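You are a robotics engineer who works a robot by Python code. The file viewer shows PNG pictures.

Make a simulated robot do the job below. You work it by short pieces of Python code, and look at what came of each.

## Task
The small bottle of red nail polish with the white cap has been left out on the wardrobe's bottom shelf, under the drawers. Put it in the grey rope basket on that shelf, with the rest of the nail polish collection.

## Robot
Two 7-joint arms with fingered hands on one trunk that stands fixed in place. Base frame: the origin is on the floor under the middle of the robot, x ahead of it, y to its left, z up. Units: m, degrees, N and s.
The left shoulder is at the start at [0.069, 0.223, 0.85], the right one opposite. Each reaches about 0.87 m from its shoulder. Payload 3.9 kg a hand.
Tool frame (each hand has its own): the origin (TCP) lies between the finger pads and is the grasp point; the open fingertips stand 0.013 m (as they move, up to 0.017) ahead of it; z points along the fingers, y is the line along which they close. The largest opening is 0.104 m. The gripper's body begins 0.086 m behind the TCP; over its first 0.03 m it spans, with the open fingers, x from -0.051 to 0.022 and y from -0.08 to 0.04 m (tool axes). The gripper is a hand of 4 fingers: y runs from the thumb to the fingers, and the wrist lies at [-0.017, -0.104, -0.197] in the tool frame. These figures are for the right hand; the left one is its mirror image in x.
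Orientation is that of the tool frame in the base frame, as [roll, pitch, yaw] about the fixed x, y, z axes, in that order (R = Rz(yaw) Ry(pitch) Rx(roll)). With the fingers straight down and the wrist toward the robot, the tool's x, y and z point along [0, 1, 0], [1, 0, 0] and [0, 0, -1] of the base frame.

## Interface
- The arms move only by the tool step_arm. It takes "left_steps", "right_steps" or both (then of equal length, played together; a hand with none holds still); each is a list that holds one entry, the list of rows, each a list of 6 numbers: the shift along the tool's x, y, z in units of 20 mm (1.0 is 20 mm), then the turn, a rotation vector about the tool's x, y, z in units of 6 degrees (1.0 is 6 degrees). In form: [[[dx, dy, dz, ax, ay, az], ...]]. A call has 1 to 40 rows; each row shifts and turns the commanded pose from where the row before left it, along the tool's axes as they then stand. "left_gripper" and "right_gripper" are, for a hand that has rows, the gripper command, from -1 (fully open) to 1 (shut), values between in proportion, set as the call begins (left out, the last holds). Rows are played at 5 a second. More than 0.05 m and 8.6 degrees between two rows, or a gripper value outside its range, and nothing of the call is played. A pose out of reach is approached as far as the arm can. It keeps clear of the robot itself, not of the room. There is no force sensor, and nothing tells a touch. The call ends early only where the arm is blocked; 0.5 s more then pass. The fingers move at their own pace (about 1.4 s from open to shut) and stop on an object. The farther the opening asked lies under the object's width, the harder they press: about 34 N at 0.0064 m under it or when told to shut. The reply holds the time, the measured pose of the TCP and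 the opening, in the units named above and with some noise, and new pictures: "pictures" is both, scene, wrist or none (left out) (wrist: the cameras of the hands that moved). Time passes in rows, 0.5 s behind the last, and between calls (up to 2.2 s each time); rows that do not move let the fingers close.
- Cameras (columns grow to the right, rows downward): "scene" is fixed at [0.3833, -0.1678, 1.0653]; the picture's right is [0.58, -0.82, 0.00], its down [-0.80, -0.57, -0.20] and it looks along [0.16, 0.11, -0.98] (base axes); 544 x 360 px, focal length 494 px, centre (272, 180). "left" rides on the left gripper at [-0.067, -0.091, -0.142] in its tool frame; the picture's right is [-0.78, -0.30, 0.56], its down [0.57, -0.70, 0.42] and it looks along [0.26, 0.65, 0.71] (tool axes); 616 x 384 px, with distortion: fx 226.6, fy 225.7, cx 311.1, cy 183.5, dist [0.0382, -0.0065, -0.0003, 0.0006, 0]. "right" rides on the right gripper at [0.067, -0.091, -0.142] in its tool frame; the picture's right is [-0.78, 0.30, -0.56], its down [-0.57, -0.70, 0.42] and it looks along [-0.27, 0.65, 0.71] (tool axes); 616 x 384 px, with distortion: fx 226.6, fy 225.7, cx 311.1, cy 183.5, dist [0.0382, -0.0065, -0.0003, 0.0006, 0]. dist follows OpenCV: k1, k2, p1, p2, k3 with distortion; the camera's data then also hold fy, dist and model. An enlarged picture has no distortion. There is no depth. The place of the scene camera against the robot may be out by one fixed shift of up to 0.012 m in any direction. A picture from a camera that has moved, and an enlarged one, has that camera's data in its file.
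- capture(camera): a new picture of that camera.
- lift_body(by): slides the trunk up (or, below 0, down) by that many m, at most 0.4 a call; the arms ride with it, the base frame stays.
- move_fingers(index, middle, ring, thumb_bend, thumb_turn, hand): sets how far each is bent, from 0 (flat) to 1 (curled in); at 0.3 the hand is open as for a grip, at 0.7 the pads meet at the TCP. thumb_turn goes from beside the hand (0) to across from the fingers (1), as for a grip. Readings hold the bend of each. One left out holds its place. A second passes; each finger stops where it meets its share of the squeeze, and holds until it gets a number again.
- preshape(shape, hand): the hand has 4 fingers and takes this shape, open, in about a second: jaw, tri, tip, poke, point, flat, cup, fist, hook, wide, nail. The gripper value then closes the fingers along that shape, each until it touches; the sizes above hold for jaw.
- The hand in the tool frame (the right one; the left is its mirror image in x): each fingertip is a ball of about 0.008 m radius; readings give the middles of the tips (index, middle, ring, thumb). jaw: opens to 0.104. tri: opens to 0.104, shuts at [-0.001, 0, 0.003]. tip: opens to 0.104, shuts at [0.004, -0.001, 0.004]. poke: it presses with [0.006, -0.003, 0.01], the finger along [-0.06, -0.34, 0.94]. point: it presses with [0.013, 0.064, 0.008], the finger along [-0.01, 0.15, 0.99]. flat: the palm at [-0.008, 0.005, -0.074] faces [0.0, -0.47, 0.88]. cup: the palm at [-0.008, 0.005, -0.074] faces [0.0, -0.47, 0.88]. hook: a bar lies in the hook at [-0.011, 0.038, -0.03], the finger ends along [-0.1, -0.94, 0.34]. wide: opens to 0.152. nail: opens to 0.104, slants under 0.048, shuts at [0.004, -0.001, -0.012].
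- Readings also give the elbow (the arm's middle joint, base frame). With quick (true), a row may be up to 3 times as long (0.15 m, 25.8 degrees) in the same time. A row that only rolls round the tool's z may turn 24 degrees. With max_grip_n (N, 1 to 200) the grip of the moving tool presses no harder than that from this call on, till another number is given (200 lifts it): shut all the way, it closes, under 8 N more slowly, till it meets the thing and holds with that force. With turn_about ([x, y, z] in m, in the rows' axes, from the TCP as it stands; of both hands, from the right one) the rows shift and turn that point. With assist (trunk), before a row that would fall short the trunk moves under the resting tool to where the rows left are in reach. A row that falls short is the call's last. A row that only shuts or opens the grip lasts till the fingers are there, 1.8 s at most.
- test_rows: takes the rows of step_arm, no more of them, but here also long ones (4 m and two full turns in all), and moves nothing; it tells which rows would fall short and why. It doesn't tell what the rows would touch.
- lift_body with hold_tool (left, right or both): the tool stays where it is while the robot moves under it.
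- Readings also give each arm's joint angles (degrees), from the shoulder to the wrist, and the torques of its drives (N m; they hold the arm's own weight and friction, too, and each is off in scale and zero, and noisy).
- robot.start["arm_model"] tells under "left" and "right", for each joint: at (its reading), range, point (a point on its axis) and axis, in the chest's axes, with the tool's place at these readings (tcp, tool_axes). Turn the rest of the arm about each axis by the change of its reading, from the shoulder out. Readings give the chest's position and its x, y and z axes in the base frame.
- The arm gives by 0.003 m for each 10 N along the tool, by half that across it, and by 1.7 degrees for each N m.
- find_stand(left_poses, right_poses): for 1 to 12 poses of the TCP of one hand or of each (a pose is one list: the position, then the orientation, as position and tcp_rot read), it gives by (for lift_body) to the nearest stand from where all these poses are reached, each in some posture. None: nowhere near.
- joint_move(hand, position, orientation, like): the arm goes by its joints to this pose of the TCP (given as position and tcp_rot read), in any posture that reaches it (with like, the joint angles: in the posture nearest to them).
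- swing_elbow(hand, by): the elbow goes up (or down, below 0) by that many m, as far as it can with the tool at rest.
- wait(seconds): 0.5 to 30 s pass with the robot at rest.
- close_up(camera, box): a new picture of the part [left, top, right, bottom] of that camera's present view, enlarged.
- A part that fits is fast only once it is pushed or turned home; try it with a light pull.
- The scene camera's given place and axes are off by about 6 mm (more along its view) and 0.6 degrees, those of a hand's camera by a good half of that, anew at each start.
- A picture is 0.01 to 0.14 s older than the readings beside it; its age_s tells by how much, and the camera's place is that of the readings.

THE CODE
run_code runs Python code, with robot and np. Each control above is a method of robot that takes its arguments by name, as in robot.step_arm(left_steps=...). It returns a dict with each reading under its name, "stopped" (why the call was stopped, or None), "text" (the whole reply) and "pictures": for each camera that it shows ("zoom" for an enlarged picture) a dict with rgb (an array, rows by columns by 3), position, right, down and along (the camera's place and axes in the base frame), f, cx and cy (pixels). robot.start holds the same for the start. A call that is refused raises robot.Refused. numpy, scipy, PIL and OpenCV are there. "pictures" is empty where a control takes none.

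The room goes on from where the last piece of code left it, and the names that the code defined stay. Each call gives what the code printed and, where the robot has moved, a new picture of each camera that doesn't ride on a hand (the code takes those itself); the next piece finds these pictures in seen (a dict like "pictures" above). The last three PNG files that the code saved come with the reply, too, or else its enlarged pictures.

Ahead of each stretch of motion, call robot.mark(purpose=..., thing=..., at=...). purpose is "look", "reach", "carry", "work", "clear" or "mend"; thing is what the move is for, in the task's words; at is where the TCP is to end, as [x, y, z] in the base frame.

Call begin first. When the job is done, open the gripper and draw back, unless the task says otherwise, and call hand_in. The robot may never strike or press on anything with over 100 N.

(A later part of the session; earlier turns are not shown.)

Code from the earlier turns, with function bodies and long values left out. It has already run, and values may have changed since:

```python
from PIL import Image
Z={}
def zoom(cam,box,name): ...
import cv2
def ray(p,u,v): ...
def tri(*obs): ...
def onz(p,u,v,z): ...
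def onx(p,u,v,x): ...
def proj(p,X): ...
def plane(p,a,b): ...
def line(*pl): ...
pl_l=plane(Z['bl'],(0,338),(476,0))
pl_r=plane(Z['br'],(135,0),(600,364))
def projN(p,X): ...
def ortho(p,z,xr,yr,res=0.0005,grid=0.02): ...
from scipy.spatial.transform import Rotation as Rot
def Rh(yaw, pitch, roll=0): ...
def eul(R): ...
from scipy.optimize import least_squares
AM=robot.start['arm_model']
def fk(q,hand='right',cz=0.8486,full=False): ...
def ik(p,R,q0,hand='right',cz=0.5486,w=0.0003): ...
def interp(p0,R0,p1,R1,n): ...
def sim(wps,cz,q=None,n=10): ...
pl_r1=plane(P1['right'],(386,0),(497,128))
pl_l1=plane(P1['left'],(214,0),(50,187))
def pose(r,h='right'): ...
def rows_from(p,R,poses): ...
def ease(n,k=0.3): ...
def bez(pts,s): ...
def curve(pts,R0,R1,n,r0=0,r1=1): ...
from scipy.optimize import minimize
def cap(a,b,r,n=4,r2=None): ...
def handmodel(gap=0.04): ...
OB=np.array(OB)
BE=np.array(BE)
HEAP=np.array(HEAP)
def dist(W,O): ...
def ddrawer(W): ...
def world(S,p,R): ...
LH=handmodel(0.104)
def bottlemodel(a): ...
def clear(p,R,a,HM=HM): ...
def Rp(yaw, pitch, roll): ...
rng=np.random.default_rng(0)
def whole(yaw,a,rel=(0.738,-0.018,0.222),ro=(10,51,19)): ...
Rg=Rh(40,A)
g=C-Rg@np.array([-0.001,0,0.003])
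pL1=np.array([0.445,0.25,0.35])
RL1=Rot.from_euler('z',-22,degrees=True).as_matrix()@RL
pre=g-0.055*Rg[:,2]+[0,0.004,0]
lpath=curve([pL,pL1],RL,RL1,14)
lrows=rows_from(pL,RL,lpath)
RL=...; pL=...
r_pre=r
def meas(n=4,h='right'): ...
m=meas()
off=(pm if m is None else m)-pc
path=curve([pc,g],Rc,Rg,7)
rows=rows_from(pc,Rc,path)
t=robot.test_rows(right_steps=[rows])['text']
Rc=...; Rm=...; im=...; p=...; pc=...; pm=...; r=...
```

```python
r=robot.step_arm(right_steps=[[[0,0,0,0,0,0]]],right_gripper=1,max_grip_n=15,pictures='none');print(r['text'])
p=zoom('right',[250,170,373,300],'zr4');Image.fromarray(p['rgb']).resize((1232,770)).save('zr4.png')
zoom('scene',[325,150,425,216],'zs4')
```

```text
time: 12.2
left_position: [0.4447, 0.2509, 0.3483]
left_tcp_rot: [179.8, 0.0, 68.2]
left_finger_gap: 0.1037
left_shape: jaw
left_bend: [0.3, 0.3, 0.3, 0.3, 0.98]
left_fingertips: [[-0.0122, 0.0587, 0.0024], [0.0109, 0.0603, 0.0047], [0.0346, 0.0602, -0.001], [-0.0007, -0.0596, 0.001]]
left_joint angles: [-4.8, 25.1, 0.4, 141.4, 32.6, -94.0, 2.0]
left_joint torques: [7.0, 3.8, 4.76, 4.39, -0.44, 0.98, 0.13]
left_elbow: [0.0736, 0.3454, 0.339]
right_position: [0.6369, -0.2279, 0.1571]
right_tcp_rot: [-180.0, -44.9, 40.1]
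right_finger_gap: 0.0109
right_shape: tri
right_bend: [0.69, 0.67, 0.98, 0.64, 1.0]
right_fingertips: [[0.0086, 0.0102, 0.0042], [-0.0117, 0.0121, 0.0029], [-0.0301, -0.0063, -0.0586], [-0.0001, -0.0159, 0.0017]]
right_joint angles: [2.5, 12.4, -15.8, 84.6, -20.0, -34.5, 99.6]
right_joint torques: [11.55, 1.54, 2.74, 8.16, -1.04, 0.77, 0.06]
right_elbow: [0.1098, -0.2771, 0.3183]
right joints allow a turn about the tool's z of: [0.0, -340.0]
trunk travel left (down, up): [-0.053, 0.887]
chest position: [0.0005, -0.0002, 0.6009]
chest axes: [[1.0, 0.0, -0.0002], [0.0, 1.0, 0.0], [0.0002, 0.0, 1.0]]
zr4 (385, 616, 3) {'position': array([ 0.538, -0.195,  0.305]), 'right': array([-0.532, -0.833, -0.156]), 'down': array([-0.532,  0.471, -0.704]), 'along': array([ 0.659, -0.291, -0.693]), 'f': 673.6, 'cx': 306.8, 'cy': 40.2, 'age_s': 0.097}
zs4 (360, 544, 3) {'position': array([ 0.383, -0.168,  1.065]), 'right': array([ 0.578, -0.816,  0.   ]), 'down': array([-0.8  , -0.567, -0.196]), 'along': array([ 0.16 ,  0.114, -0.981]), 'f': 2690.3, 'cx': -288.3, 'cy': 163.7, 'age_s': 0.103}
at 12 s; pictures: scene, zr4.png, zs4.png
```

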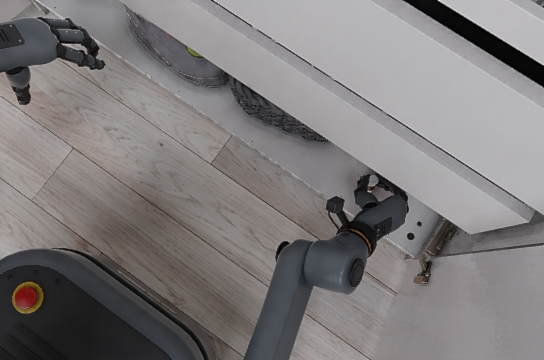

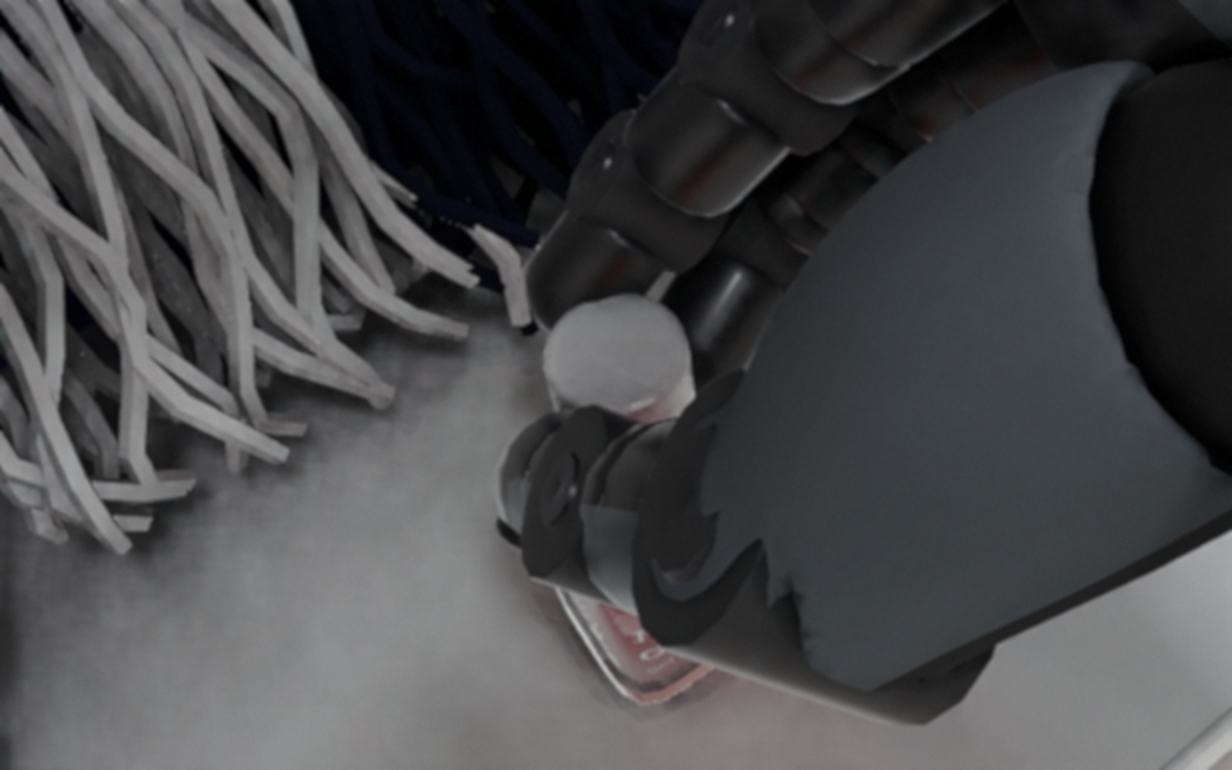

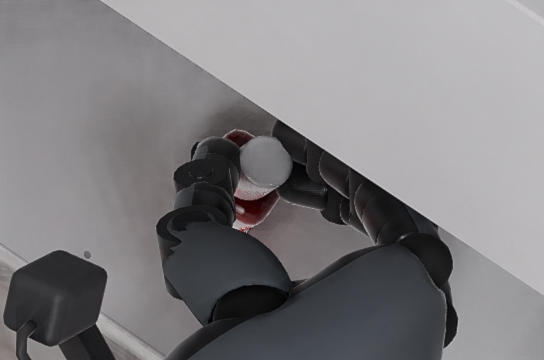

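```python
def overlay(p,W,name,shift=(0,0,0),sc=2,col=(0,255,0),gamma=1):
    im=cv2.resize((255*(p['rgb']/255.)**gamma).astype('u1'),None,fx=sc,fy=sc,interpolation=cv2.INTER_CUBIC)
    for w in W:
        X=w[:3]+shift;u=proj(p,X);dd=(X-p['position'])@p['along']
        if dd>0.02: cv2.circle(im,(int(u[0]*sc),int(u[1]*sc)),max(1,int(sc*p['f']*w[3]/dd)),col,1)
    Image.fromarray(im).save(name)
pm0,Rm0=pose(r_pre)
q=np.array(r_pre['right_joint angles']);T,RR,J=fk(q,cz=0.6006,full=True);print(T,J)
W=np.vstack([world(handmodel(0.063),pm0,Rm0),np.c_[J[4:],[0.004]*3]])
overlay(Z['hs'],W,'ov.png',shift=np.array([0.005,0.008,0]))
b=Z['bl2']
print('bluedot',tri((Z['br'],400,237),(Z['bl1'],405,33),(b,397,56)))
print('whitecap',tri((Z['br'],352,193),(Z['bl1'],294,196),(b,297,201)))
print('maroon base',tri((Z['bl1'],122,308),(b,166,316)))
print('green end',tri((Z['bl1'],235,226),(b,256,232)))
print('orange',tri((Z['bl1'],269,201),(b,240,226)))
print('nude base',tri((Z['br'],386,206),(b,362,166)))
print('inverted',tri((Z['bl'],339,138),(Z['br'],350,242),(b,375,183)))
print('dark',tri((Z['bl1b'],412,150),(b,280,217)))
print('gold bottle',tri((Z['bl1b'],232,190),(b,212,243)))
overlay(b,np.vstack([OB,BE,HEAP]),'ov2.png',gamma=0.65)
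```

```text
[ 0.607 -0.252  0.194] [[ 0.07  -0.153  0.601]
 [ 0.069 -0.223  0.601]
 [ 0.063 -0.24   0.516]
 [ 0.078 -0.276  0.315]
 [ 0.187 -0.259  0.289]
 [ 0.424 -0.269  0.321]
 [ 0.47  -0.274  0.29 ]]
bluedot (array([ 0.683, -0.091,  0.232]), [0.0003, 0.0002, 0.0004])
whitecap (array([ 0.736, -0.03 ,  0.185]), [0.001, 0.0012, 0.0009])
maroon base (array([0.772, 0.073, 0.187]), [0.0002, 0.0002])
green end (array([ 0.748, -0.001,  0.189]), [0.0006, 0.0006])
orange (array([ 0.807, -0.024,  0.159]), [0.0007, 0.0007])
nude base (array([ 0.722, -0.063,  0.191]), [0.0142, 0.0142])
inverted (array([ 0.697, -0.058,  0.177]), [0.0032, 0.0024, 0.0009])
dark (array([ 0.809, -0.057,  0.134]), [0.0003, 0.0003])
gold bottle (array([0.794, 0.007, 0.178]), [0.0003, 0.0003])
at 12 s; pictures: ov.png, ov2.png
```

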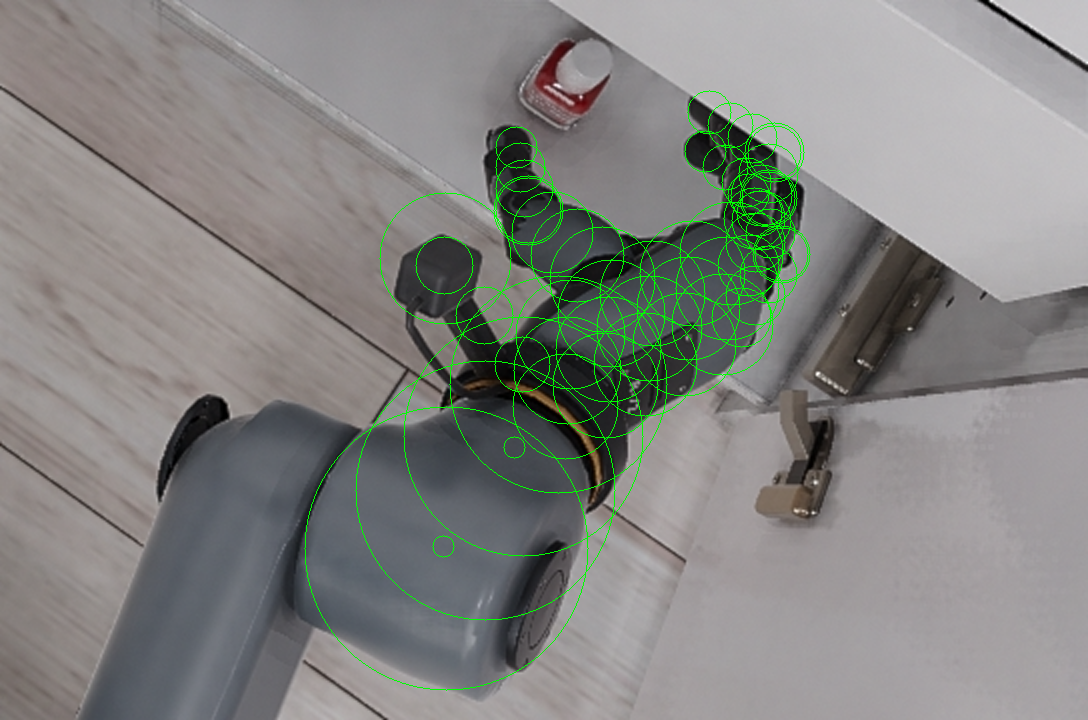

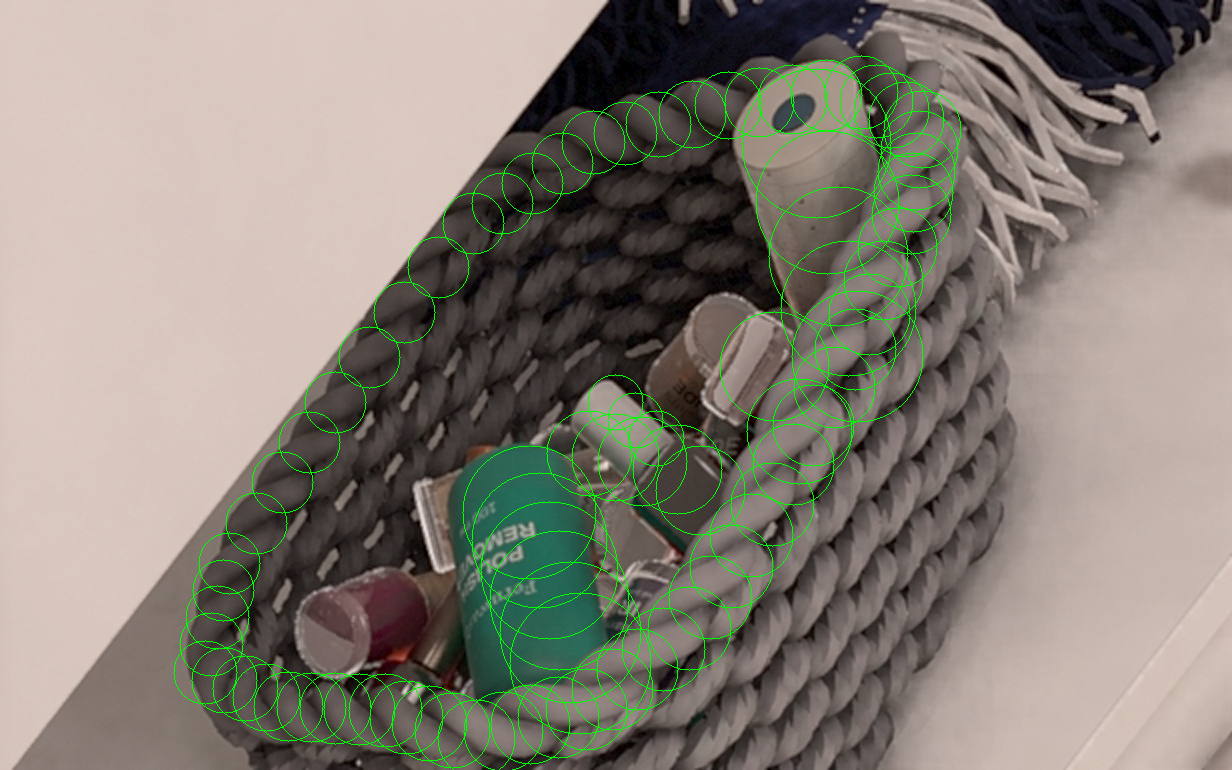

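```python
def handmodel(gap=0.035):
    S=[];h=gap/2+0.008
    for x0,x1,y in ((0.011,0.009,h),(-0.012,-0.011,h)):
        pip=(x0,0.040+0.33*y,-0.022-0.2*y)
        S+=cap((x1,y,0.003),pip,0.009,4,0.011)+cap(pip,(x0,0.036,-0.07),0.012)
    S+=cap((-0.036,0.036,-0.07),(-0.034,0.022,-0.028),0.012,3)+cap((-0.034,0.022,-0.028),(-0.031,-0.004,-0.035),0.011,3)+cap((-0.031,-0.004,-0.035),(-0.03,-0.007,-0.058),0.01,3)
    S+=cap((0,-h,0.002),(0,-0.026-0.55*h,-0.04),0.01,4,0.014)+cap((0,-0.026-0.55*h,-0.04),(0,-0.025,-0.085),0.015,4,0.02)
    for x in (0.003,-0.014,-0.032):
        S+=cap((x,0.025,-0.08),(x,-0.045,-0.118),0.02,5)
    S+=cap((-0.014,-0.05,-0.125),(-0.017,-0.104,-0.197),0.038,4,0.046)
    S+=[np.r_[0.069,-0.094,-0.145,0.018]]+cap((0.067,-0.098,-0.15),(0.02,-0.07,-0.15),0.01,3)+[np.r_[0.055,-0.108,-0.168,0.008]]
    return np.array(S)
HM=handmodel(0.036)
pG,RG=pose(r)
# bottle in tool frame
Bw=cap((0.6365,-0.227,0.160),(0.637,-0.228,0.136),0.009,3)
for zz in (0.099,0.112,0.124):
    for sx in (-1,1):
        for sy in (-1,1): Bw.append(np.r_[0.638+sx*0.008,-0.229+sy*0.008,zz,0.0075])
Bw=np.array(Bw);BM=np.c_[(Bw[:,:3]-pG)@RG,Bw[:,3]];COM=RG.T@(np.array([0.638,-0.229,0.118])-pG);DIR=RG.T@[0,0,-1]
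BE=np.array(cap((0.683,-0.091,0.22),(0.692,-0.085,0.15),0.021,5))
HEAP=np.array(cap((0.675,0.05,0.165),(0.738,0.010,0.178),0.022,6)+cap((0.69,-0.018,0.165),(0.70,-0.021,0.168),0.015,2)+cap((0.71,-0.026,0.175),(0.732,-0.03,0.182),0.009,3)+cap((0.695,-0.058,0.17),(0.695,-0.058,0.15),0.017,2)+cap((0.72,-0.07,0.16),(0.735,-0.06,0.14),0.017,2)+cap((0.80,-0.055,0.126),(0.76,-0.05,0.128),0.016,3)+cap((0.785,0.012,0.165),(0.775,-0.01,0.16),0.016,3)+cap((0.79,-0.015,0.155),(0.805,-0.024,0.153),0.008,2)+cap((0.75,-0.03,0.142),(0.73,-0.015,0.142),0.016,2))
LHW=world(LH,pL,RL)
def clear(p,R,HM=HM):
    W=world(HM,p,R);B=world(BM,p,R)
    return dict(drawer=ddrawer(W),rim=dist(W,OB),beige=dist(W,BE),heap=dist(W,HEAP),b_rim=dist(B,OB),b_beige=dist(B,BE),b_heap=dist(B,HEAP))
MG=dict(drawer=0.014,rim=0.011,beige=0.011,heap=0.007,b_rim=0.012,b_beige=0.008,b_heap=0.001)
def cost(v):
    p=v[:3]/1000;R=Rp(*v[3:]);k=clear(p,R);com=p+R@COM
    pen=sum(max(0,m-k[n]) for n,m in MG.items())
    return 1000*(com[2]+10*pen+2*max(0,np.hypot(com[0]-0.765,com[1]+0.055)-0.015))
qn=np.array(r['right_joint angles'])
for i in range(12):
    v0=np.array([745,-30,220,rng.uniform(-10,30),rng.uniform(42,55),rng.uniform(0,40)])
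    s=minimize(cost,v0,method='Nelder-Mead',options=dict(maxiter=2500,initial_simplex=np.vstack([v0,v0+10*np.eye(6)])))
    s=minimize(cost,s.x,method='Nelder-Mead',options=dict(maxiter=2500,initial_simplex=np.vstack([s.x,s.x+4*np.eye(6)])))
    p=s.x[:3]/1000;R=Rp(*s.x[3:]);q,e=ik(p,R,qn,cz=0.6006)
    print(s.x.round(),round(s.fun),'com',p+R@COM,'d',(R@DIR).round(2),[round(v*1000) for k,v in clear(p,R).items()],q.round(),round(e,4))
```

```text
[765. -32. 216. -13.  54.  25.] 184 com [ 0.779 -0.051  0.184] d [ 0.31 -0.47 -0.82] [14, 22, 11, 7, 27, 60, 13] [ 37.   5. -40.  43. -61. -36. 130.] 0.0
[745. -27. 221. -14.  55.  25.] 190 com [ 0.758 -0.046  0.19 ] d [ 0.31 -0.48 -0.82] [14, 28, 11, 7, 44, 44, 3] [ 33.   5. -38.  51. -60. -39. 124.] 0.0
[771. -38. 212. -28.  54.  25.] 181 com [ 0.779 -0.06   0.181] d [ 0.19 -0.54 -0.82] [14, 19, 13, 7, 27, 56, 11] [ 46.  -2. -46.  28. -55. -51. 138.] 0.0
[765. -34. 218. -10.  53.  25.] 187 com [ 0.78  -0.053  0.187] d [ 0.35 -0.47 -0.81] [15, 22, 11, 7, 24, 61, 16] [ 37.   7. -41.  44. -63. -33. 130.] 0.0
[771. -34. 216. -32.  55.  33.] 183 com [ 0.78  -0.052  0.183] d [ 0.2  -0.45 -0.87] [14, 20, 11, 7, 28, 58, 11] [ 46.  -3. -46.  26. -54. -53. 146.] 0.0
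[778. -39. 218. -71.  51.  39.] 184 com [ 0.776 -0.059  0.184] d [-0.04 -0.49 -0.87] [27, 11, 22, 11, 27, 48, 13] [  72.  -13. -146.   19.   68.  -76.  171.] 0.0675
[769. -37. 214. -23.  54.  25.] 183 com [ 0.779 -0.059  0.183] d [ 0.23 -0.53 -0.81] [14, 21, 13, 7, 27, 58, 13] [ 43.   1. -44.  34. -57. -47. 134.] 0.0
[742. -26. 218. -10.  54.  21.] 188 com [ 0.756 -0.047  0.188] d [ 0.33 -0.52 -0.79] [14, 28, 11, 7, 45, 43, 1] [ 32.   6. -38.  52. -59. -36. 117.] 0.0
[742. -24. 218.  -4.  54.  20.] 188 com [ 0.758 -0.043  0.188] d [ 0.38 -0.49 -0.78] [14, 27, 11, 7, 42, 46, 1] [ 31.   7. -37.  53. -61. -29. 116.] 0.0
[742. -24. 218.  -4.  54.  20.] 188 com [ 0.758 -0.043  0.188] d [ 0.39 -0.49 -0.78] [14, 27, 11, 7, 42, 47, 1] [ 31.   7. -37.  53. -61. -29. 116.] 0.0
[742. -26. 222.  12.  52.  21.] 192 com [ 0.764 -0.04   0.192] d [ 0.52 -0.36 -0.77] [14, 26, 11, 7, 33, 53, 6] [ 25.  -4. -12.  54. -44.  -3.  69.] 0.0
[767. -37. 213. -27.  55.  28.] 181 com [ 0.775 -0.057  0.181] d [ 0.2  -0.5  -0.84] [14, 19, 11, 7, 31, 53, 11] [ 43.  -1. -43.  33. -56. -50. 137.] 0.0
at 12 s; pictures: none, as the robot has not moved
```

```python
def axes(q):
    m=AM['right'];R=np.eye(3);out=[]
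    for i in range(7):
        ax=np.array(m['axis'][i]);ax/=np.linalg.norm(ax);out.append(R@ax)
        R=R@Rot.from_rotvec(ax*np.radians(q[i]-m['at'][i])).as_matrix()
    return np.array(out)
def cyl(c,ax,r,l0,l1,rs=0.01):
    e1=np.cross(ax,[0,0,1.]);e1/=np.linalg.norm(e1);e2=np.cross(ax,e1)
    return [np.r_[c+ax*l+(r-rs)*(np.cos(t)*e1+np.sin(t)*e2),rs] for l in np.linspace(l0+rs,l1-rs,4) for t in np.linspace(0,2*np.pi,12,endpoint=False)]
def armmodel(q,cz=0.6006):
    T,RR,J=fk(q,cz=cz,full=True);ax=axes(q);w=J[5];a6=ax[5]
    S=cyl(w,a6,0.043,-0.05,0.045)+cap(w-0.065*a6,J[4]-0.03*a6,0.038,6)+cap(J[4],J[3],0.05,3)
    return np.array(S)
q=np.array(r_pre['right_joint angles']);print(axes(q)[5])
overlay(Z['hs'],armmodel(q),'ov.png',shift=np.array([0.005,0.008,0]))
for v in ([750,-30,218,-8,54,23],[745,-27,220,0,53,21]):
    p=np.array(v[:3])/1000;R=Rp(*v[3:])
    for qs in ([25,-15,-10,60,-60,-30,120],[25,5,-30,60,-60,-30,120],[30,20,-55,60,-40,-30,120]):
        q,e=ik(p,R,np.array(qs,float),cz=0.6006);Wm=armmodel(q);J=fk(q,cz=0.6006,full=True)[2]
        print(q.round(),round(e,4),'elbow',J[3],'wrist',J[5],'a6',axes(q)[5],'drawer',round(ddrawer(Wm),3),'rim',round(dist(Wm,OB),3),'left',round(dist(Wm,LHW),3))
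    print({k:round(x*1000) for k,x in clear(p,R).items()})
```

```text
[ 0.169 -0.9    0.402]
[ 29.  -2. -20.  49. -76. -25. 116.] 0.0 elbow [ 0.234 -0.188  0.359] wrist [ 0.545 -0.055  0.301] a6 [0.27  0.035 0.962] drawer 0.013 rim 0.065 left 0.226
[ 31.   5. -33.  50. -65. -30. 120.] 0.0 elbow [ 0.247 -0.213  0.365] wrist [ 0.545 -0.055  0.301] a6 [0.27  0.1   0.958] drawer 0.012 rim 0.066 left 0.224
[ 38.  15. -54.  52. -49. -38. 129.] 0.0 elbow [ 0.275 -0.249  0.388] wrist [ 0.545 -0.055  0.301] a6 [0.265 0.25  0.931] drawer 0.011 rim 0.067 left 0.221
{'drawer': 14, 'rim': 25, 'beige': 9, 'heap': 3, 'b_rim': 38, 'b_beige': 49, 'b_heap': 9}
[ 27.   0. -21.  52. -74. -17. 112.] 0.0 elbow [ 0.229 -0.202  0.354] wrist [ 0.543 -0.076  0.302] a6 [0.256 0.026 0.966] drawer 0.012 rim 0.071 left 0.246
[ 30.   8. -34.  53. -65. -23. 118.] 0.0 elbow [ 0.244 -0.232  0.363] wrist [ 0.543 -0.076  0.302] a6 [0.243 0.136 0.96 ] drawer 0.011 rim 0.071 left 0.244
[ 38.  18. -55.  54. -52. -31. 129.] 0.0 elbow [ 0.273 -0.269  0.39 ] wrist [ 0.543 -0.076  0.302] a6 [0.214 0.32  0.923] drawer 0.009 rim 0.073 left 0.24
{'drawer': 13, 'rim': 27, 'beige': 10, 'heap': 6, 'b_rim': 37, 'b_beige': 50, 'b_heap': 6}
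at 12 s; pictures: ov.png
```

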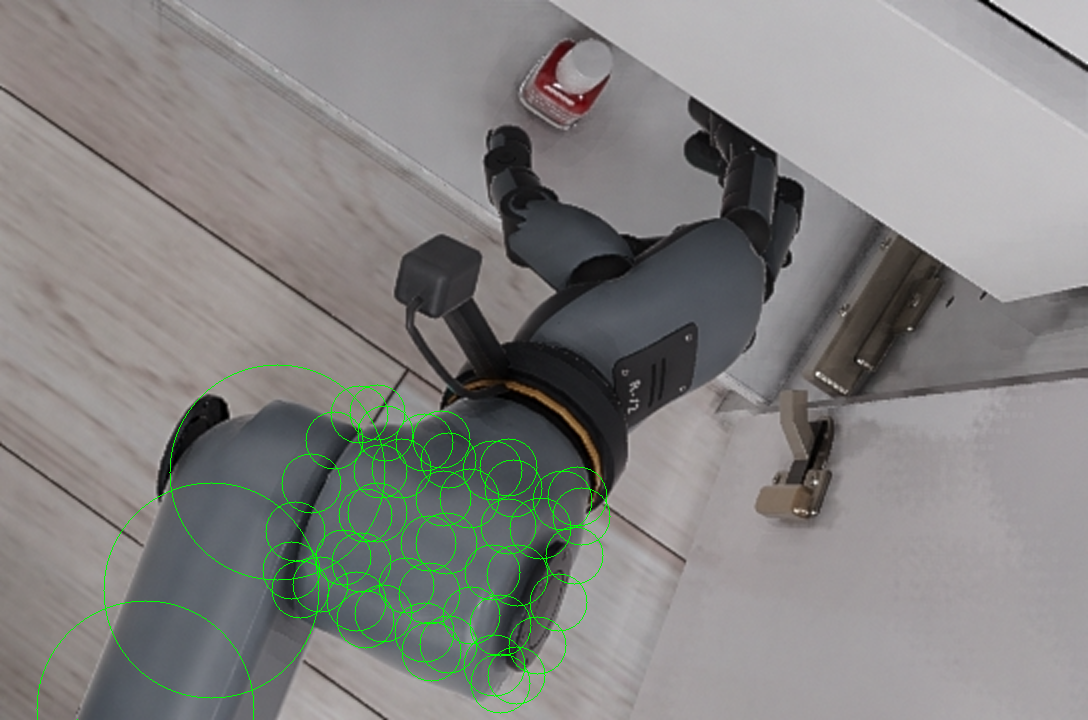

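```python
pl_l2=plane(Z['bl2'],(306,0),(8,384))
print(line(pl_l,pl_r,pl_r1,pl_l1,pl_l2));print(line(pl_l,pl_l1,pl_l2));print(line(pl_r,pl_r1))
from scipy.interpolate import BSpline
E0=np.array([0.22,-0.23,0.35]);WT=np.array([-0.017,-0.104,-0.197]);A7=np.array([0,0.6,0.8])
TH=np.linspace(0,2*np.pi,12,endpoint=False)
def wristW(p,R):
    w=p+R@WT;f=w-E0;f/=np.linalg.norm(f);a7=R@A7
    a6=np.cross(a7,f)+0.05*np.array([0.2,-0.5,0.8]);a6-=a7*(a6@a7);a6/=np.linalg.norm(a6)
    e1=a7;e2=np.cross(a6,e1);ring=0.033*(np.cos(TH)[:,None]*e1+np.sin(TH)[:,None]*e2)
    return np.vstack([np.c_[w+0.035*a6+ring,[0.01]*12],np.c_[w-0.035*a6+ring,[0.01]*12],np.r_[w-0.065*a6,0.04]])
WALL=np.vstack([OB]+[OB-[0,0,dz,0] for dz in (0.025,0.05,0.075)])
def clear2(p,R):
    W=np.vstack([world(HM,p,R),wristW(p,R)]);B=world(BM,p,R)
    return np.array([ddrawer(W),dist(W,WALL),dist(W,BE),dist(W,HEAP),dist(B,WALL),dist(B,BE),dist(B,HEAP)])
def spl(K,k=3):
    n=len(K);t=np.r_[[0]*k,np.linspace(0,1,n-k+1),[1]*k];return BSpline(t,K,k)
def v2pose(v): return v[:3],Rot.from_rotvec(v[3:]).as_matrix()@RG
def pose2v(p,R): return np.r_[p,Rot.from_matrix(R@RG.T).as_rotvec()]
S=np.linspace(0,1,33)[1:]
K0=np.array([pose2v(pG,RG),pose2v(pG+[-0.005,0,0.05],RG),pose2v([0.585,-0.18,0.27],Rp(10,30,40)),pose2v([0.58,-0.05,0.285],Rp(10,25,40)),pose2v([0.66,-0.02,0.28],Rp(10,25,35)),pose2v([0.735,-0.025,0.26],Rp(5,38,28)),pose2v([0.745,-0.028,0.22],Rp(0,51,24))])
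SC=np.array([1,1,1,0.12,0.12,0.12])
def res(x):
    K=np.vstack([K0[:1],x.reshape(-1,6)]);sp=spl(K);out=[]
    for s in S:
        p,R=v2pose(sp(s));k=clear2(p,R);e=np.clip((1-s)/0.12,0,1)
        m=np.array([0.02+0.002*e,0.02,0.011+0.006*e,0.006+0.008*e,0.018,0.015,0.002+0.008*e])
        out+=list(8*np.maximum(0,m-k))
    p,R=v2pose(K[-1]);com=p+R@COM
    out+=[2.0*(com[2]-0.165),5*max(0,np.hypot(com[0]-0.76,com[1]+0.052)-0.01)]
    out+=list((0.15*np.diff(K*SC,axis=0)).ravel())+list((0.15*np.diff(K*SC,2,axis=0)).ravel())
    out+=list(1.0*((K[1]-K0[1])*SC))
    return np.array(out)
import time;t0=time.time()
s=least_squares(res,K0[1:].ravel(),diff_step=None,max_nfev=40,x_scale=np.tile(1/SC,6))
print(time.time()-t0,s.cost)
K=np.vstack([K0[:1],s.x.reshape(-1,6)]);sp=spl(K)
def desc(R):
    a7=R@A7;return np.array(eul(R)).round()
for u in np.linspace(0,1,21):
    p,R=v2pose(sp(u));print(round(u,2),p,desc(R),(clear2(p,R)*1000).round(),'com',p+R@COM,(R@DIR).round(2))
```

```text
(array([0.004, 1.   , 0.005]), [(array([ 0.591, -0.3  ,  0.348]), array([0.])), (array([0.592, 0.   , 0.349]), array([0.])), (array([0.593, 0.2  , 0.35 ]), array([0.]))])
(array([-0.002,  1.   ,  0.004]), [(array([ 0.596, -0.3  ,  0.344]), array([0.])), (array([0.595, 0.   , 0.346]), array([0.])), (array([0.595, 0.2  , 0.347]), array([0.]))])
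(array([0.014, 1.   , 0.006]), [(array([ 0.583, -0.3  ,  0.352]), array([], dtype=float64)), (array([0.587, 0.   , 0.354]), array([], dtype=float64)), (array([0.59 , 0.2  , 0.355]), array([], dtype=float64))])
65.77121090888977 0.00267564321615694
0.0 [ 0.637 -0.228  0.157] [180. -45.  40.] [ 51.  82. 108. 139.  87. 117. 147.] com [ 0.638 -0.229  0.118] [-0.  0. -1.]
0.05 [ 0.633 -0.225  0.189] [177. -46.  44.] [ 50.  82. 104. 140.  86. 112. 142.] com [ 0.636 -0.227  0.15 ] [ 0.04 -0.02 -1.  ]
0.1 [ 0.627 -0.217  0.214] [170. -48.  51.] [ 53.  80.  98. 141.  80. 103. 137.] com [ 0.633 -0.22   0.175] [ 0.12 -0.04 -0.99]
0.15 [ 0.619 -0.205  0.233] [160. -51.  61.] [ 40.  78.  94. 141.  70.  91. 128.] com [ 0.63  -0.208  0.195] [ 0.24 -0.06 -0.97]
0.2 [ 0.611 -0.191  0.246] [149. -53.  73.] [ 34.  78.  91. 140.  58.  78. 117.] com [ 0.626 -0.194  0.21 ] [ 0.37 -0.05 -0.93]
0.25 [ 0.602 -0.174  0.257] [136. -55.  85.] [ 30.  79.  89. 138.  42.  61. 105.] com [ 0.622 -0.176  0.223] [ 0.49 -0.03 -0.87]
0.3 [ 0.594 -0.156  0.264] [125. -57.  96.] [ 29.  79.  88. 136.  31.  45.  95.] com [ 0.618 -0.156  0.233] [ 0.58  0.01 -0.81]
0.35 [ 0.588 -0.137  0.27 ] [113. -58. 107.] [ 27.  78.  83. 134.  27.  34.  87.] com [ 0.615 -0.135  0.242] [ 0.66  0.06 -0.75]
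0.4 [ 0.584 -0.118  0.275] [103. -59. 116.] [ 25.  77.  79. 133.  26.  29.  82.] com [ 0.613 -0.115  0.249] [ 0.72  0.1  -0.69]
0.45 [ 0.584 -0.1    0.277] [ 94. -60. 123.] [ 24.  73.  75. 130.  22.  27.  77.] com [ 0.614 -0.096  0.253] [ 0.76  0.13 -0.64]
0.5 [ 0.587 -0.083  0.279] [ 88. -59. 128.] [ 24.  67.  70. 125.  19.  25.  72.] com [ 0.619 -0.079  0.257] [ 0.79  0.14 -0.59]
0.55 [ 0.595 -0.069  0.28 ] [ 85. -58. 130.] [ 23.  59.  64. 117.  18.  23.  66.] com [ 0.628 -0.064  0.258] [ 0.81  0.13 -0.57]
0.6 [ 0.608 -0.056  0.279] [ 85. -57. 129.] [ 22.  49.  55. 106.  19.  20.  58.] com [ 0.641 -0.053  0.258] [ 0.82  0.11 -0.56]
0.65 [ 0.624 -0.045  0.278] [ 88. -55. 125.] [22. 39. 42. 94. 26. 18. 51.] com [ 0.656 -0.044  0.257] [ 0.82  0.07 -0.57]
0.7 [ 0.642 -0.036  0.276] [ 93. -53. 120.] [22. 28. 29. 82. 36. 21. 44.] com [ 0.674 -0.036  0.254] [ 0.81  0.01 -0.59]
0.75 [ 0.662 -0.027  0.272] [100. -50. 113.] [22. 23. 20. 70. 46. 28. 38.] com [ 0.694 -0.03   0.249] [ 0.78 -0.05 -0.62]
0.8 [ 0.684 -0.02   0.267] [108. -47. 106.] [22. 18. 16. 60. 59. 36. 26.] com [ 0.714 -0.026  0.243] [ 0.74 -0.13 -0.66]
0.85 [ 0.705 -0.014  0.261] [116. -41.  99.] [21. 20. 17. 45. 63. 44. 16.] com [ 0.732 -0.024  0.234] [ 0.68 -0.22 -0.7 ]
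0.9 [ 0.723 -0.012  0.25 ] [125. -35.  94.] [22. 26. 18. 29. 47. 52. 11.] com [ 0.747 -0.025  0.222] [ 0.6  -0.31 -0.74]
0.95 [ 0.736 -0.015  0.235] [133. -27.  90.] [27. 23. 16. 14. 37. 54.  7.] com [ 0.757 -0.031  0.207] [ 0.51 -0.41 -0.75]
1.0 [ 0.742 -0.022  0.215] [142. -18.  88.] [20. 22. 10.  4. 35. 48.  1.] com [ 0.76  -0.043  0.186] [ 0.42 -0.51 -0.75]
at 12 s; pictures: none, as the robot has not moved
```

```python
def sample(sp,s0,s1,n,k=0.25):
    us=np.linspace(s0,s1,200);V=sp(us)*[1,1,1,0.2,0.2,0.2]
    L=np.r_[0,np.cumsum(np.linalg.norm(np.diff(V,axis=0),axis=1))]
    return [v2pose(sp(np.interp(e*L[-1],L,us))) for e in ease(n,k)]
pc,Rc=pG.copy(),RG.copy()
pa=sample(sp,0,0.55,15);pb=sample(sp,0.55,0.93,13);pd=sample(sp,0.93,1,5)
rows=rows_from(pc,Rc,pa+pb+pd)
print((np.linalg.norm(np.array(rows)[:,:3],axis=1)*20).round(),(np.linalg.norm(np.array(rows)[:,3:],axis=1)*6).round(1))
print(robot.test_rows(right_steps=[rows])['text'])
q=np.array(r['right_joint angles'])
for i,(p,R) in enumerate(pa+pb+pd):
    q,e=ik(p,R,q,cz=0.6006)
    if i%3==2: print(i,q.round(),round(e,4),fk(q,cz=0.6006,full=True)[2][3],round(ddrawer(armmodel(q)),3))
```

```text
[ 7. 14. 19. 21. 18. 17. 16. 17. 17. 18. 19. 20. 18. 13.  7.  6. 12. 18. 18. 17. 16. 15. 14. 13. 12. 10.  6.  3.  4.  7.  8.  8.  4.] [0.4 1.2 2.8 4.8 5.6 5.9 6.  5.9 5.7 5.5 5.3 5.  3.6 1.8 0.7 0.6 1.3 2.4 3.3 3.7 4.  4.3 4.6 4.8 5.  4.8 3.2 1.6 2.2 4.  4.  4.  2.2]
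right hand would fall short: row 8, 9, 10, 11, 12, 13, 14, 15 (row 8: joint 7 at its end (1 is at the shoulder); short by 0.005 m and 2.0 degrees; another posture of the arm reaches the last pose; with assist the robot looks for a place from which the rows are in reach)
right fingertips at the last pose, as now bent (base frame): [[0.752, -0.017, 0.22], [0.752, -0.035, 0.216], [0.698, -0.063, 0.245], [0.73, -0.019, 0.204]]
2 [  0.  15. -17.  92. -20. -36.  97.] 0.0 [ 0.1   -0.288  0.319] 0.1
5 [ -7.   8. -13.  96. -34. -18.  97.] 0.0 [ 0.061 -0.256  0.312] 0.14
8 [-12. -12.  -3.  92. -40.  11.  84.] 0.0 [ 0.042 -0.16   0.318] 0.18
11 [-11. -22.  -2.  84. -29.  31.  70.] 0.0 [ 0.052 -0.114  0.332] 0.206
14 [ -7. -22.  -5.  77. -15.  37.  57.] 0.0 [ 0.071 -0.113  0.332] 0.205
17 [ -0. -22.  -6.  71.  -6.  38.  45.] 0.0 [ 0.098 -0.112  0.334] 0.182
20 [  8. -22.  -5.  68.   5.  30.  26.] 0.0 [ 0.132 -0.11   0.34 ] 0.139
23 [ 14. -22.  -3.  69.  25.  18.  -4.] 0.0 [ 0.157 -0.109  0.347] 0.087
26 [ 18. -12.  -4.  75. 103.  11. -81.] 0.0 [ 0.181 -0.155  0.339] 0.042
29 [ 22.  -3. -11.  73. 126.  19. -97.] 0.0 [ 0.205 -0.192  0.343] 0.024
32 [  27.    4.  -17.   69.  143.   26. -109.] 0.0 [ 0.232 -0.221  0.355] 0.003
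at 12 s; pictures: scene
```

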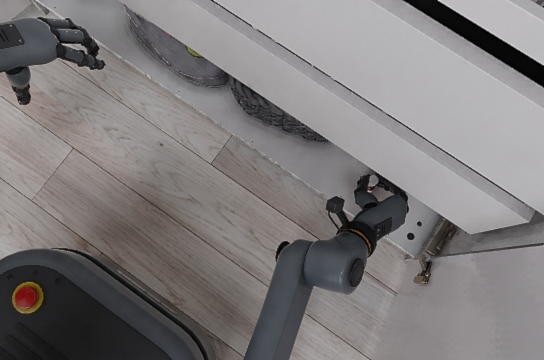

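```python
m_=AM['right'];AX=np.array(m_['axis']);AX/=np.linalg.norm(AX,axis=1)[:,None];PT=np.array(m_['point']);AT=np.array(m_['at'])
KX=[np.array([[0,-a[2],a[1]],[a[2],0,-a[0]],[-a[1],a[0],0]]) for a in AX];KX2=[k@k for k in KX]
TC=np.array(m_['tcp']);TA=np.array(m_['tool_axes']).T;U_,_,V_=np.linalg.svd(TA);TA=U_@V_
CZ=np.array([0,0,0.6009])
def ffk(q):
    th=np.radians(q-AT);R=np.eye(3);t=CZ.copy();J=[];A_=[]
    for i in range(7):
        J.append(R@PT[i]+t);A_.append(R@AX[i])
        Ri=np.eye(3)+np.sin(th[i])*KX[i]+(1-np.cos(th[i]))*KX2[i]
        t=R@(PT[i]-Ri@PT[i])+t;R=R@Ri
    return R@TC+t,R@TA,J,A_
from scipy.spatial.distance import cdist
def dist(W,O): return (cdist(W[:,:3],O[:,:3])-W[:,None,3]-O[None,:,3]).min()
def wrist2(J,A_):
    w=J[5];a6=A_[5];e1=A_[6];e2=np.cross(a6,e1);ring=0.033*(np.cos(TH)[:,None]*e1+np.sin(TH)[:,None]*e2)
    return np.vstack([np.c_[w+0.035*a6+ring,[0.01]*12],np.c_[w-0.035*a6+ring,[0.01]*12],np.r_[w-0.065*a6,0.04]])
WALL2=WALL[WALL[:,0]<0.84]
def clearq(q):
    p,R,J,A_=ffk(q);W=np.vstack([world(HM,p,R),wrist2(J,A_)]);B=world(BM,p,R)
    return np.array([ddrawer(W),dist(W,WALL2),dist(W,BE),dist(W,HEAP),dist(B,WALL2),dist(B,BE),dist(B,HEAP)]),p,R,J
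qG=np.array(r['right_joint angles']);print(ffk(qG)[0],pG)
Q0=[qG]
for p,R in [(pG+[-0.005,0,0.05],RG),([0.585,-0.18,0.26],Rp(0,40,30)),([0.58,-0.07,0.275],Rp(0,35,10)),([0.66,-0.02,0.27],Rp(0,35,10)),([0.735,-0.02,0.255],Rp(0,42,15)),([0.742,-0.022,0.215],Rp(-3,52,20))]:
    q,e=ik(np.array(p),R,np.array([Q0[-1][0],10,-30,80,-50,-30,100.]),cz=0.6009,w=0.002);Q0.append(q);print(q.round(),e)
Q0=np.array(Q0)
def resq(x):
    Kq=np.vstack([Q0[:1],x.reshape(-1,7)]);spq=spl(Kq);out=[];Ps=[pG]
    for s_,q in zip(S,spq(S)):
        k,p,R,J=clearq(q);e=np.clip((1-s_)/0.12,0,1);Ps.append(p)
        m=np.array([0.018,0.018,0.011+0.005*e,0.006+0.008*e,0.018,0.015,0.002+0.008*e])
        out+=list(8*np.maximum(0,m-k))
        out+=[0.002*max(0,q[5]+17),0.002*max(0,q[6]-135),0.002*max(0,-70-q[4]),0.002*max(0,2-q[1]),0.002*max(0,q[1]-14)]
    com=p+R@COM
    out+=[2.0*(com[2]-0.165),5*max(0,np.hypot(com[0]-0.76,com[1]+0.052)-0.01)]
    out+=list((0.0004*np.diff(Kq,axis=0)).ravel())+list((0.0004*np.diff(Kq,2,axis=0)).ravel())
    out+=list((0.4*np.diff(Ps,axis=0)).ravel())
    d1=Ps[2]-ffk(qG)[0];out+=[2*d1[0]+0.006,2*d1[1],2*max(0,0.035-d1[2])]
    return np.array(out)
t0=time.time()
s=least_squares(resq,Q0[1:].ravel(),max_nfev=50,diff_step=1e-4)
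print(time.time()-t0,s.cost)
Kq=np.vstack([Q0[:1],s.x.reshape(-1,7)]);spq=spl(Kq)
for u in np.linspace(0,1,21):
    k,p,R,J=clearq(spq(u));print(round(u,2),p,spq(u).round(),(k*1000).round(),'com',p+R@COM,(R@DIR).round(2))
```

```text
[ 0.638 -0.228  0.158] [ 0.637 -0.228  0.157]
[  2.  18. -18.  95. -15. -43.  99.] 3.518867451321032e-05
[ -4.  37. -31.  95. -85. -29. 150.] 9.8933131738963e-05
[  1.  22. -40.  93. -87. -41. 117.] 3.978372564589432e-05
[ 18.  14. -43.  74. -84. -43. 120.] 4.4622777838916914e-05
[ 30.  11. -41.  57. -75. -35. 126.] 5.997531291444522e-05
[ 31.   8. -38.  51. -66. -29. 122.] 5.881946501058658e-05
38.93257260322571 0.013358464316397296
0.0 [ 0.638 -0.228  0.158] [  2.  12. -16.  85. -20. -34. 100.] [ 50.  82. 108. 140.  87. 117. 147.] com [ 0.639 -0.229  0.119] [ 0.  0. -1.]
0.05 [ 0.635 -0.229  0.199] [  1.  13. -17.  91. -26. -38. 104.] [ 49.  84. 104. 142.  89. 114. 146.] com [ 0.638 -0.231  0.16 ] [ 0.06 -0.03 -1.  ]
0.1 [ 0.628 -0.218  0.226] [ -1.  14. -19.  95. -33. -40. 109.] [ 41.  78.  95. 141.  83. 104. 140.] com [ 0.634 -0.222  0.187] [ 0.12 -0.08 -0.99]
0.15 [ 0.621 -0.196  0.242] [ -2.  14. -23.  97. -41. -43. 114.] [ 27.  70.  83. 133.  67.  85. 126.] com [ 0.628 -0.202  0.204] [ 0.16 -0.14 -0.98]
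0.2 [ 0.612 -0.165  0.251] [ -1.  15. -28.  97. -49. -45. 118.] [ 21.  63.  72. 122.  46.  64. 106.] com [ 0.621 -0.174  0.214] [ 0.21 -0.2  -0.96]
0.25 [ 0.602 -0.13   0.255] [ -1.  15. -33.  97. -57. -48. 121.] [ 18.  57.  63. 114.  31.  47.  87.] com [ 0.612 -0.142  0.219] [ 0.25 -0.28 -0.93]
0.3 [ 0.591 -0.095  0.257] [  1.  15. -39.  95. -62. -52. 122.] [ 20.  57.  59. 114.  22.  42.  75.] com [ 0.604 -0.11   0.223] [ 0.29 -0.37 -0.89]
0.35 [ 0.581 -0.064  0.258] [  4.  15. -45.  93. -67. -57. 121.] [ 23.  57.  68. 114.  21.  46.  74.] com [ 0.595 -0.083  0.226] [ 0.32 -0.46 -0.83]
0.4 [ 0.572 -0.038  0.258] [  7.  16. -50.  90. -70. -63. 120.] [ 26.  59.  81. 120.  21.  54.  78.] com [ 0.587 -0.061  0.229] [ 0.36 -0.55 -0.75]
0.45 [ 0.566 -0.02   0.257] [ 11.  16. -56.  86. -73. -68. 118.] [ 28.  59.  95. 122.  21.  62.  84.] com [ 0.583 -0.045  0.233] [ 0.4  -0.64 -0.66]
0.5 [ 0.565 -0.007  0.257] [ 16.  16. -61.  82. -75. -73. 118.] [ 29.  57. 104. 117.  21.  66.  86.] com [ 0.583 -0.035  0.237] [ 0.45 -0.71 -0.55]
0.55 [ 0.57  -0.001  0.258] [ 20.  16. -65.  77. -77. -76. 120.] [ 28.  50. 107. 110.  18.  64.  84.] com [ 0.59  -0.03   0.242] [ 0.49 -0.75 -0.44]
0.6 [0.583 0.001 0.261] [ 25.  16. -69.  71. -79. -79. 123.] [ 22.  38. 104.  99.  18.  55.  78.] com [ 0.604 -0.03   0.249] [ 0.54 -0.77 -0.34]
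0.65 [ 0.603 -0.002  0.264] [ 29.  17. -71.  65. -80. -80. 126.] [17. 23. 94. 86. 18. 41. 69.] com [ 0.626 -0.032  0.256] [ 0.57 -0.78 -0.25]
0.7 [ 0.632 -0.007  0.267] [ 33.  16. -72.  59. -80. -78. 130.] [15. 16. 73. 75. 28. 22. 58.] com [ 0.656 -0.038  0.26 ] [ 0.6  -0.77 -0.21]
0.75 [ 0.667 -0.017  0.267] [ 36.  16. -71.  54. -79. -73. 133.] [13. 12. 50. 57. 46. 13. 51.] com [ 0.691 -0.046  0.26 ] [ 0.61 -0.76 -0.22]
0.8 [ 0.703 -0.028  0.261] [ 39.  16. -68.  50. -76. -66. 136.] [14. 13. 30. 43. 46. 27. 49.] com [ 0.727 -0.057  0.251] [ 0.6  -0.75 -0.29]
0.85 [ 0.733 -0.036  0.25 ] [ 40.  15. -63.  47. -72. -57. 137.] [16. 23. 19. 27. 28. 42. 39.] com [ 0.756 -0.064  0.235] [ 0.56 -0.71 -0.42]
0.9 [ 0.751 -0.035  0.237] [ 39.  13. -56.  46. -69. -47. 135.] [22. 20. 19. 15. 18. 54. 31.] com [ 0.771 -0.061  0.216] [ 0.5  -0.65 -0.57]
0.95 [ 0.754 -0.027  0.226] [ 36.   9. -47.  47. -67. -38. 131.] [21. 22. 18.  9. 25. 57. 19.] com [ 0.772 -0.05   0.199] [ 0.43 -0.57 -0.7 ]
1.0 [ 0.747 -0.026  0.218] [ 31.   4. -34.  49. -68. -32. 123.] [17. 23. 10.  5. 33. 49.  6.] com [ 0.763 -0.046  0.188] [ 0.37 -0.5  -0.78]
at 12 s; pictures: none, as the robot has not moved
```

```python
def mkres(j2min,j5min,j7max,j6max,mg=0.019):
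  def resq(x):
    Kq=np.vstack([Q0[:1],x.reshape(-1,7)]);spq=spl(Kq);out=[];Ps=[pG]
    for s_,q in zip(S,spq(S)):
        k,p,R,J=clearq(q);e=np.clip((1-s_)/0.12,0,1);Ps.append(p)
        m=np.array([mg,mg,0.011+0.005*e,0.006+0.008*e,0.017,0.015,0.002+0.008*e])
        out+=list(10*np.maximum(0,m-k))
        out+=[0.002*max(0,q[5]-j6max),0.002*max(0,q[6]-j7max),0.002*max(0,j5min-q[4]),0.002*max(0,j2min-q[1]),0.002*max(0,q[1]-14)]
    com=p+R@COM
    out+=[2.0*(com[2]-0.165),5*max(0,np.hypot(com[0]-0.76,com[1]+0.052)-0.01)]
    out+=list((0.0004*np.diff(Kq,axis=0)).ravel())+list((0.0004*np.diff(Kq,2,axis=0)).ravel())
    out+=list((0.4*np.diff(Ps,axis=0)).ravel())
    d1=Ps[2]-ffk(qG)[0];out+=[2*d1[0]+0.006,2*d1[1],2*max(0,0.035-d1[2])]
    return np.array(out)
  return resq
DP=pG-ffk(qG)[0];DR=RG@ffk(qG)[1].T
def sampleq(spq,s0,s1,n,k=0.25):
    us=np.linspace(s0,s1,150);F=[ffk(q)[:2] for q in spq(us)]
    L=np.r_[0,np.cumsum([np.hypot(np.linalg.norm(b[0]-a[0]),0.2*Rot.from_matrix(a[1].T@b[1]).magnitude()) for a,b in zip(F,F[1:])])]
    return [ffk(spq(np.interp(e*L[-1],L,us)))[:2] for e in ease(n,k)]
SOL={}
for key in ((-5,-100,152,-17),):
    s=least_squares(mkres(*key),Q0[1:].ravel(),max_nfev=70,diff_step=1e-4)
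    Kq=np.vstack([Q0[:1],s.x.reshape(-1,7)]);spq=spl(Kq);SOL[key]=Kq;print(key,s.cost)
    for u in np.linspace(0,1,21):
        k,p,R,J=clearq(spq(u));print(round(u,2),p,spq(u).round(),(k*1000).round(),'com',p+R@COM,(R@DIR).round(2))
    rows=rows_from(pc,Rc,sampleq(spq,0,0.5,15)+sampleq(spq,0.5,0.93,13)+sampleq(spq,0.93,1,5))
    print(robot.test_rows(right_steps=[rows])['text'])
```

```text
(-5, -100, 152, -17) 0.021967492009320994
0.0 [ 0.638 -0.228  0.158] [  2.  12. -16.  85. -20. -34. 100.] [ 50.  82. 108. 140.  87. 117. 147.] com [ 0.639 -0.229  0.119] [ 0.  0. -1.]
0.05 [ 0.634 -0.229  0.2  ] [  0.  15. -18.  91. -27. -35. 104.] [ 55.  85. 105. 144.  90. 115. 147.] com [ 0.639 -0.233  0.161] [ 0.09 -0.08 -0.99]
0.1 [ 0.628 -0.22   0.225] [ -1.  16. -20.  94. -36. -37. 110.] [ 41.  81.  98. 143.  86. 107. 144.] com [ 0.635 -0.226  0.187] [ 0.15 -0.14 -0.98]
0.15 [ 0.621 -0.204  0.24 ] [ -2.  15. -22.  95. -47. -39. 117.] [ 28.  75.  89. 138.  75.  94. 136.] com [ 0.63  -0.212  0.203] [ 0.21 -0.19 -0.96]
0.2 [ 0.613 -0.182  0.25 ] [ -3.  14. -25.  95. -58. -41. 123.] [ 23.  68.  80. 130.  61.  78. 122.] com [ 0.624 -0.193  0.214] [ 0.26 -0.26 -0.93]
0.25 [ 0.605 -0.155  0.256] [ -3.  13. -29.  94. -68. -44. 128.] [ 20.  63.  72. 121.  45.  62. 106.] com [ 0.619 -0.169  0.222] [ 0.32 -0.33 -0.89]
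0.3 [ 0.597 -0.127  0.26 ] [ -2.  13. -32.  92. -77. -46. 131.] [ 19.  59.  70. 116.  32.  48.  93.] com [ 0.612 -0.144  0.229] [ 0.37 -0.41 -0.83]
0.35 [ 0.588 -0.099  0.262] [ -1.  14. -36.  90. -84. -49. 131.] [ 19.  59.  70. 116.  26.  40.  84.] com [ 0.606 -0.119  0.234] [ 0.43 -0.5  -0.75]
0.4 [ 0.58  -0.073  0.261] [  1.  15. -40.  87. -91. -51. 131.] [ 21.  58.  75. 118.  22.  39.  79.] com [ 0.6   -0.096  0.237] [ 0.49 -0.58 -0.65]
0.45 [ 0.574 -0.051  0.259] [  3.  16. -44.  84. -96. -54. 130.] [ 25.  57.  83. 122.  21.  42.  77.] com [ 0.596 -0.076  0.239] [ 0.55 -0.63 -0.55]
0.5 [ 0.572 -0.033  0.258] [   6.   16.  -47.   80. -100.  -56.  130.] [ 29.  53.  91. 120.  18.  46.  76.] com [ 0.596 -0.059  0.242] [ 0.6  -0.67 -0.44]
0.55 [ 0.577 -0.017  0.259] [  10.   16.  -50.   76. -103.  -59.  132.] [ 28.  45.  97. 110.  17.  48.  75.] com [ 0.603 -0.044  0.246] [ 0.65 -0.68 -0.35]
0.6 [ 0.588 -0.006  0.262] [  14.   16.  -52.   71. -105.  -61.  134.] [22. 33. 98. 97. 15. 48. 73.] com [ 0.615 -0.032  0.252] [ 0.68 -0.67 -0.28]
0.65 [0.607 0.002 0.265] [  19.   15.  -53.   66. -106.  -62.  137.] [16. 21. 95. 83. 20. 41. 66.] com [ 0.635 -0.024  0.257] [ 0.71 -0.67 -0.24]
0.7 [0.633 0.004 0.267] [  23.   14.  -54.   60. -105.  -62.  140.] [14. 16. 82. 69. 32. 34. 57.] com [ 0.661 -0.022  0.26 ] [ 0.72 -0.66 -0.23]
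0.75 [ 0.666 -0.001  0.266] [  28.   13.  -53.   55. -102.  -59.  142.] [14. 11. 60. 56. 50. 30. 50.] com [ 0.694 -0.026  0.257] [ 0.71 -0.66 -0.26]
0.8 [ 0.702 -0.012  0.26 ] [ 31.  12. -52.  50. -97. -54. 143.] [14. 13. 35. 41. 62. 37. 37.] com [ 0.729 -0.037  0.248] [ 0.67 -0.65 -0.34]
0.85 [ 0.733 -0.025  0.25 ] [ 34.  11. -49.  47. -91. -48. 143.] [17. 21. 22. 28. 38. 48. 33.] com [ 0.757 -0.05   0.233] [ 0.61 -0.64 -0.46]
0.9 [ 0.752 -0.033  0.238] [ 35.   9. -45.  44. -83. -41. 141.] [22. 18. 19. 17. 19. 58. 31.] com [ 0.774 -0.057  0.216] [ 0.52 -0.6  -0.6 ]
0.95 [ 0.757 -0.032  0.227] [ 35.   7. -40.  45. -75. -36. 135.] [22. 20. 15. 10. 22. 58. 23.] com [ 0.775 -0.053  0.199] [ 0.42 -0.53 -0.73]
1.0 [ 0.749 -0.026  0.217] [ 32.   3. -34.  48. -65. -34. 126.] [16. 22.  8.  3. 35. 48.  5.] com [ 0.762 -0.044  0.185] [ 0.32 -0.44 -0.84]
every row is in reach
right fingertips at the last pose, as now bent (base frame): [[0.76, -0.023, 0.222], [0.757, -0.041, 0.216], [0.699, -0.064, 0.242], [0.738, -0.019, 0.207]]
at 12 s; pictures: scene
```

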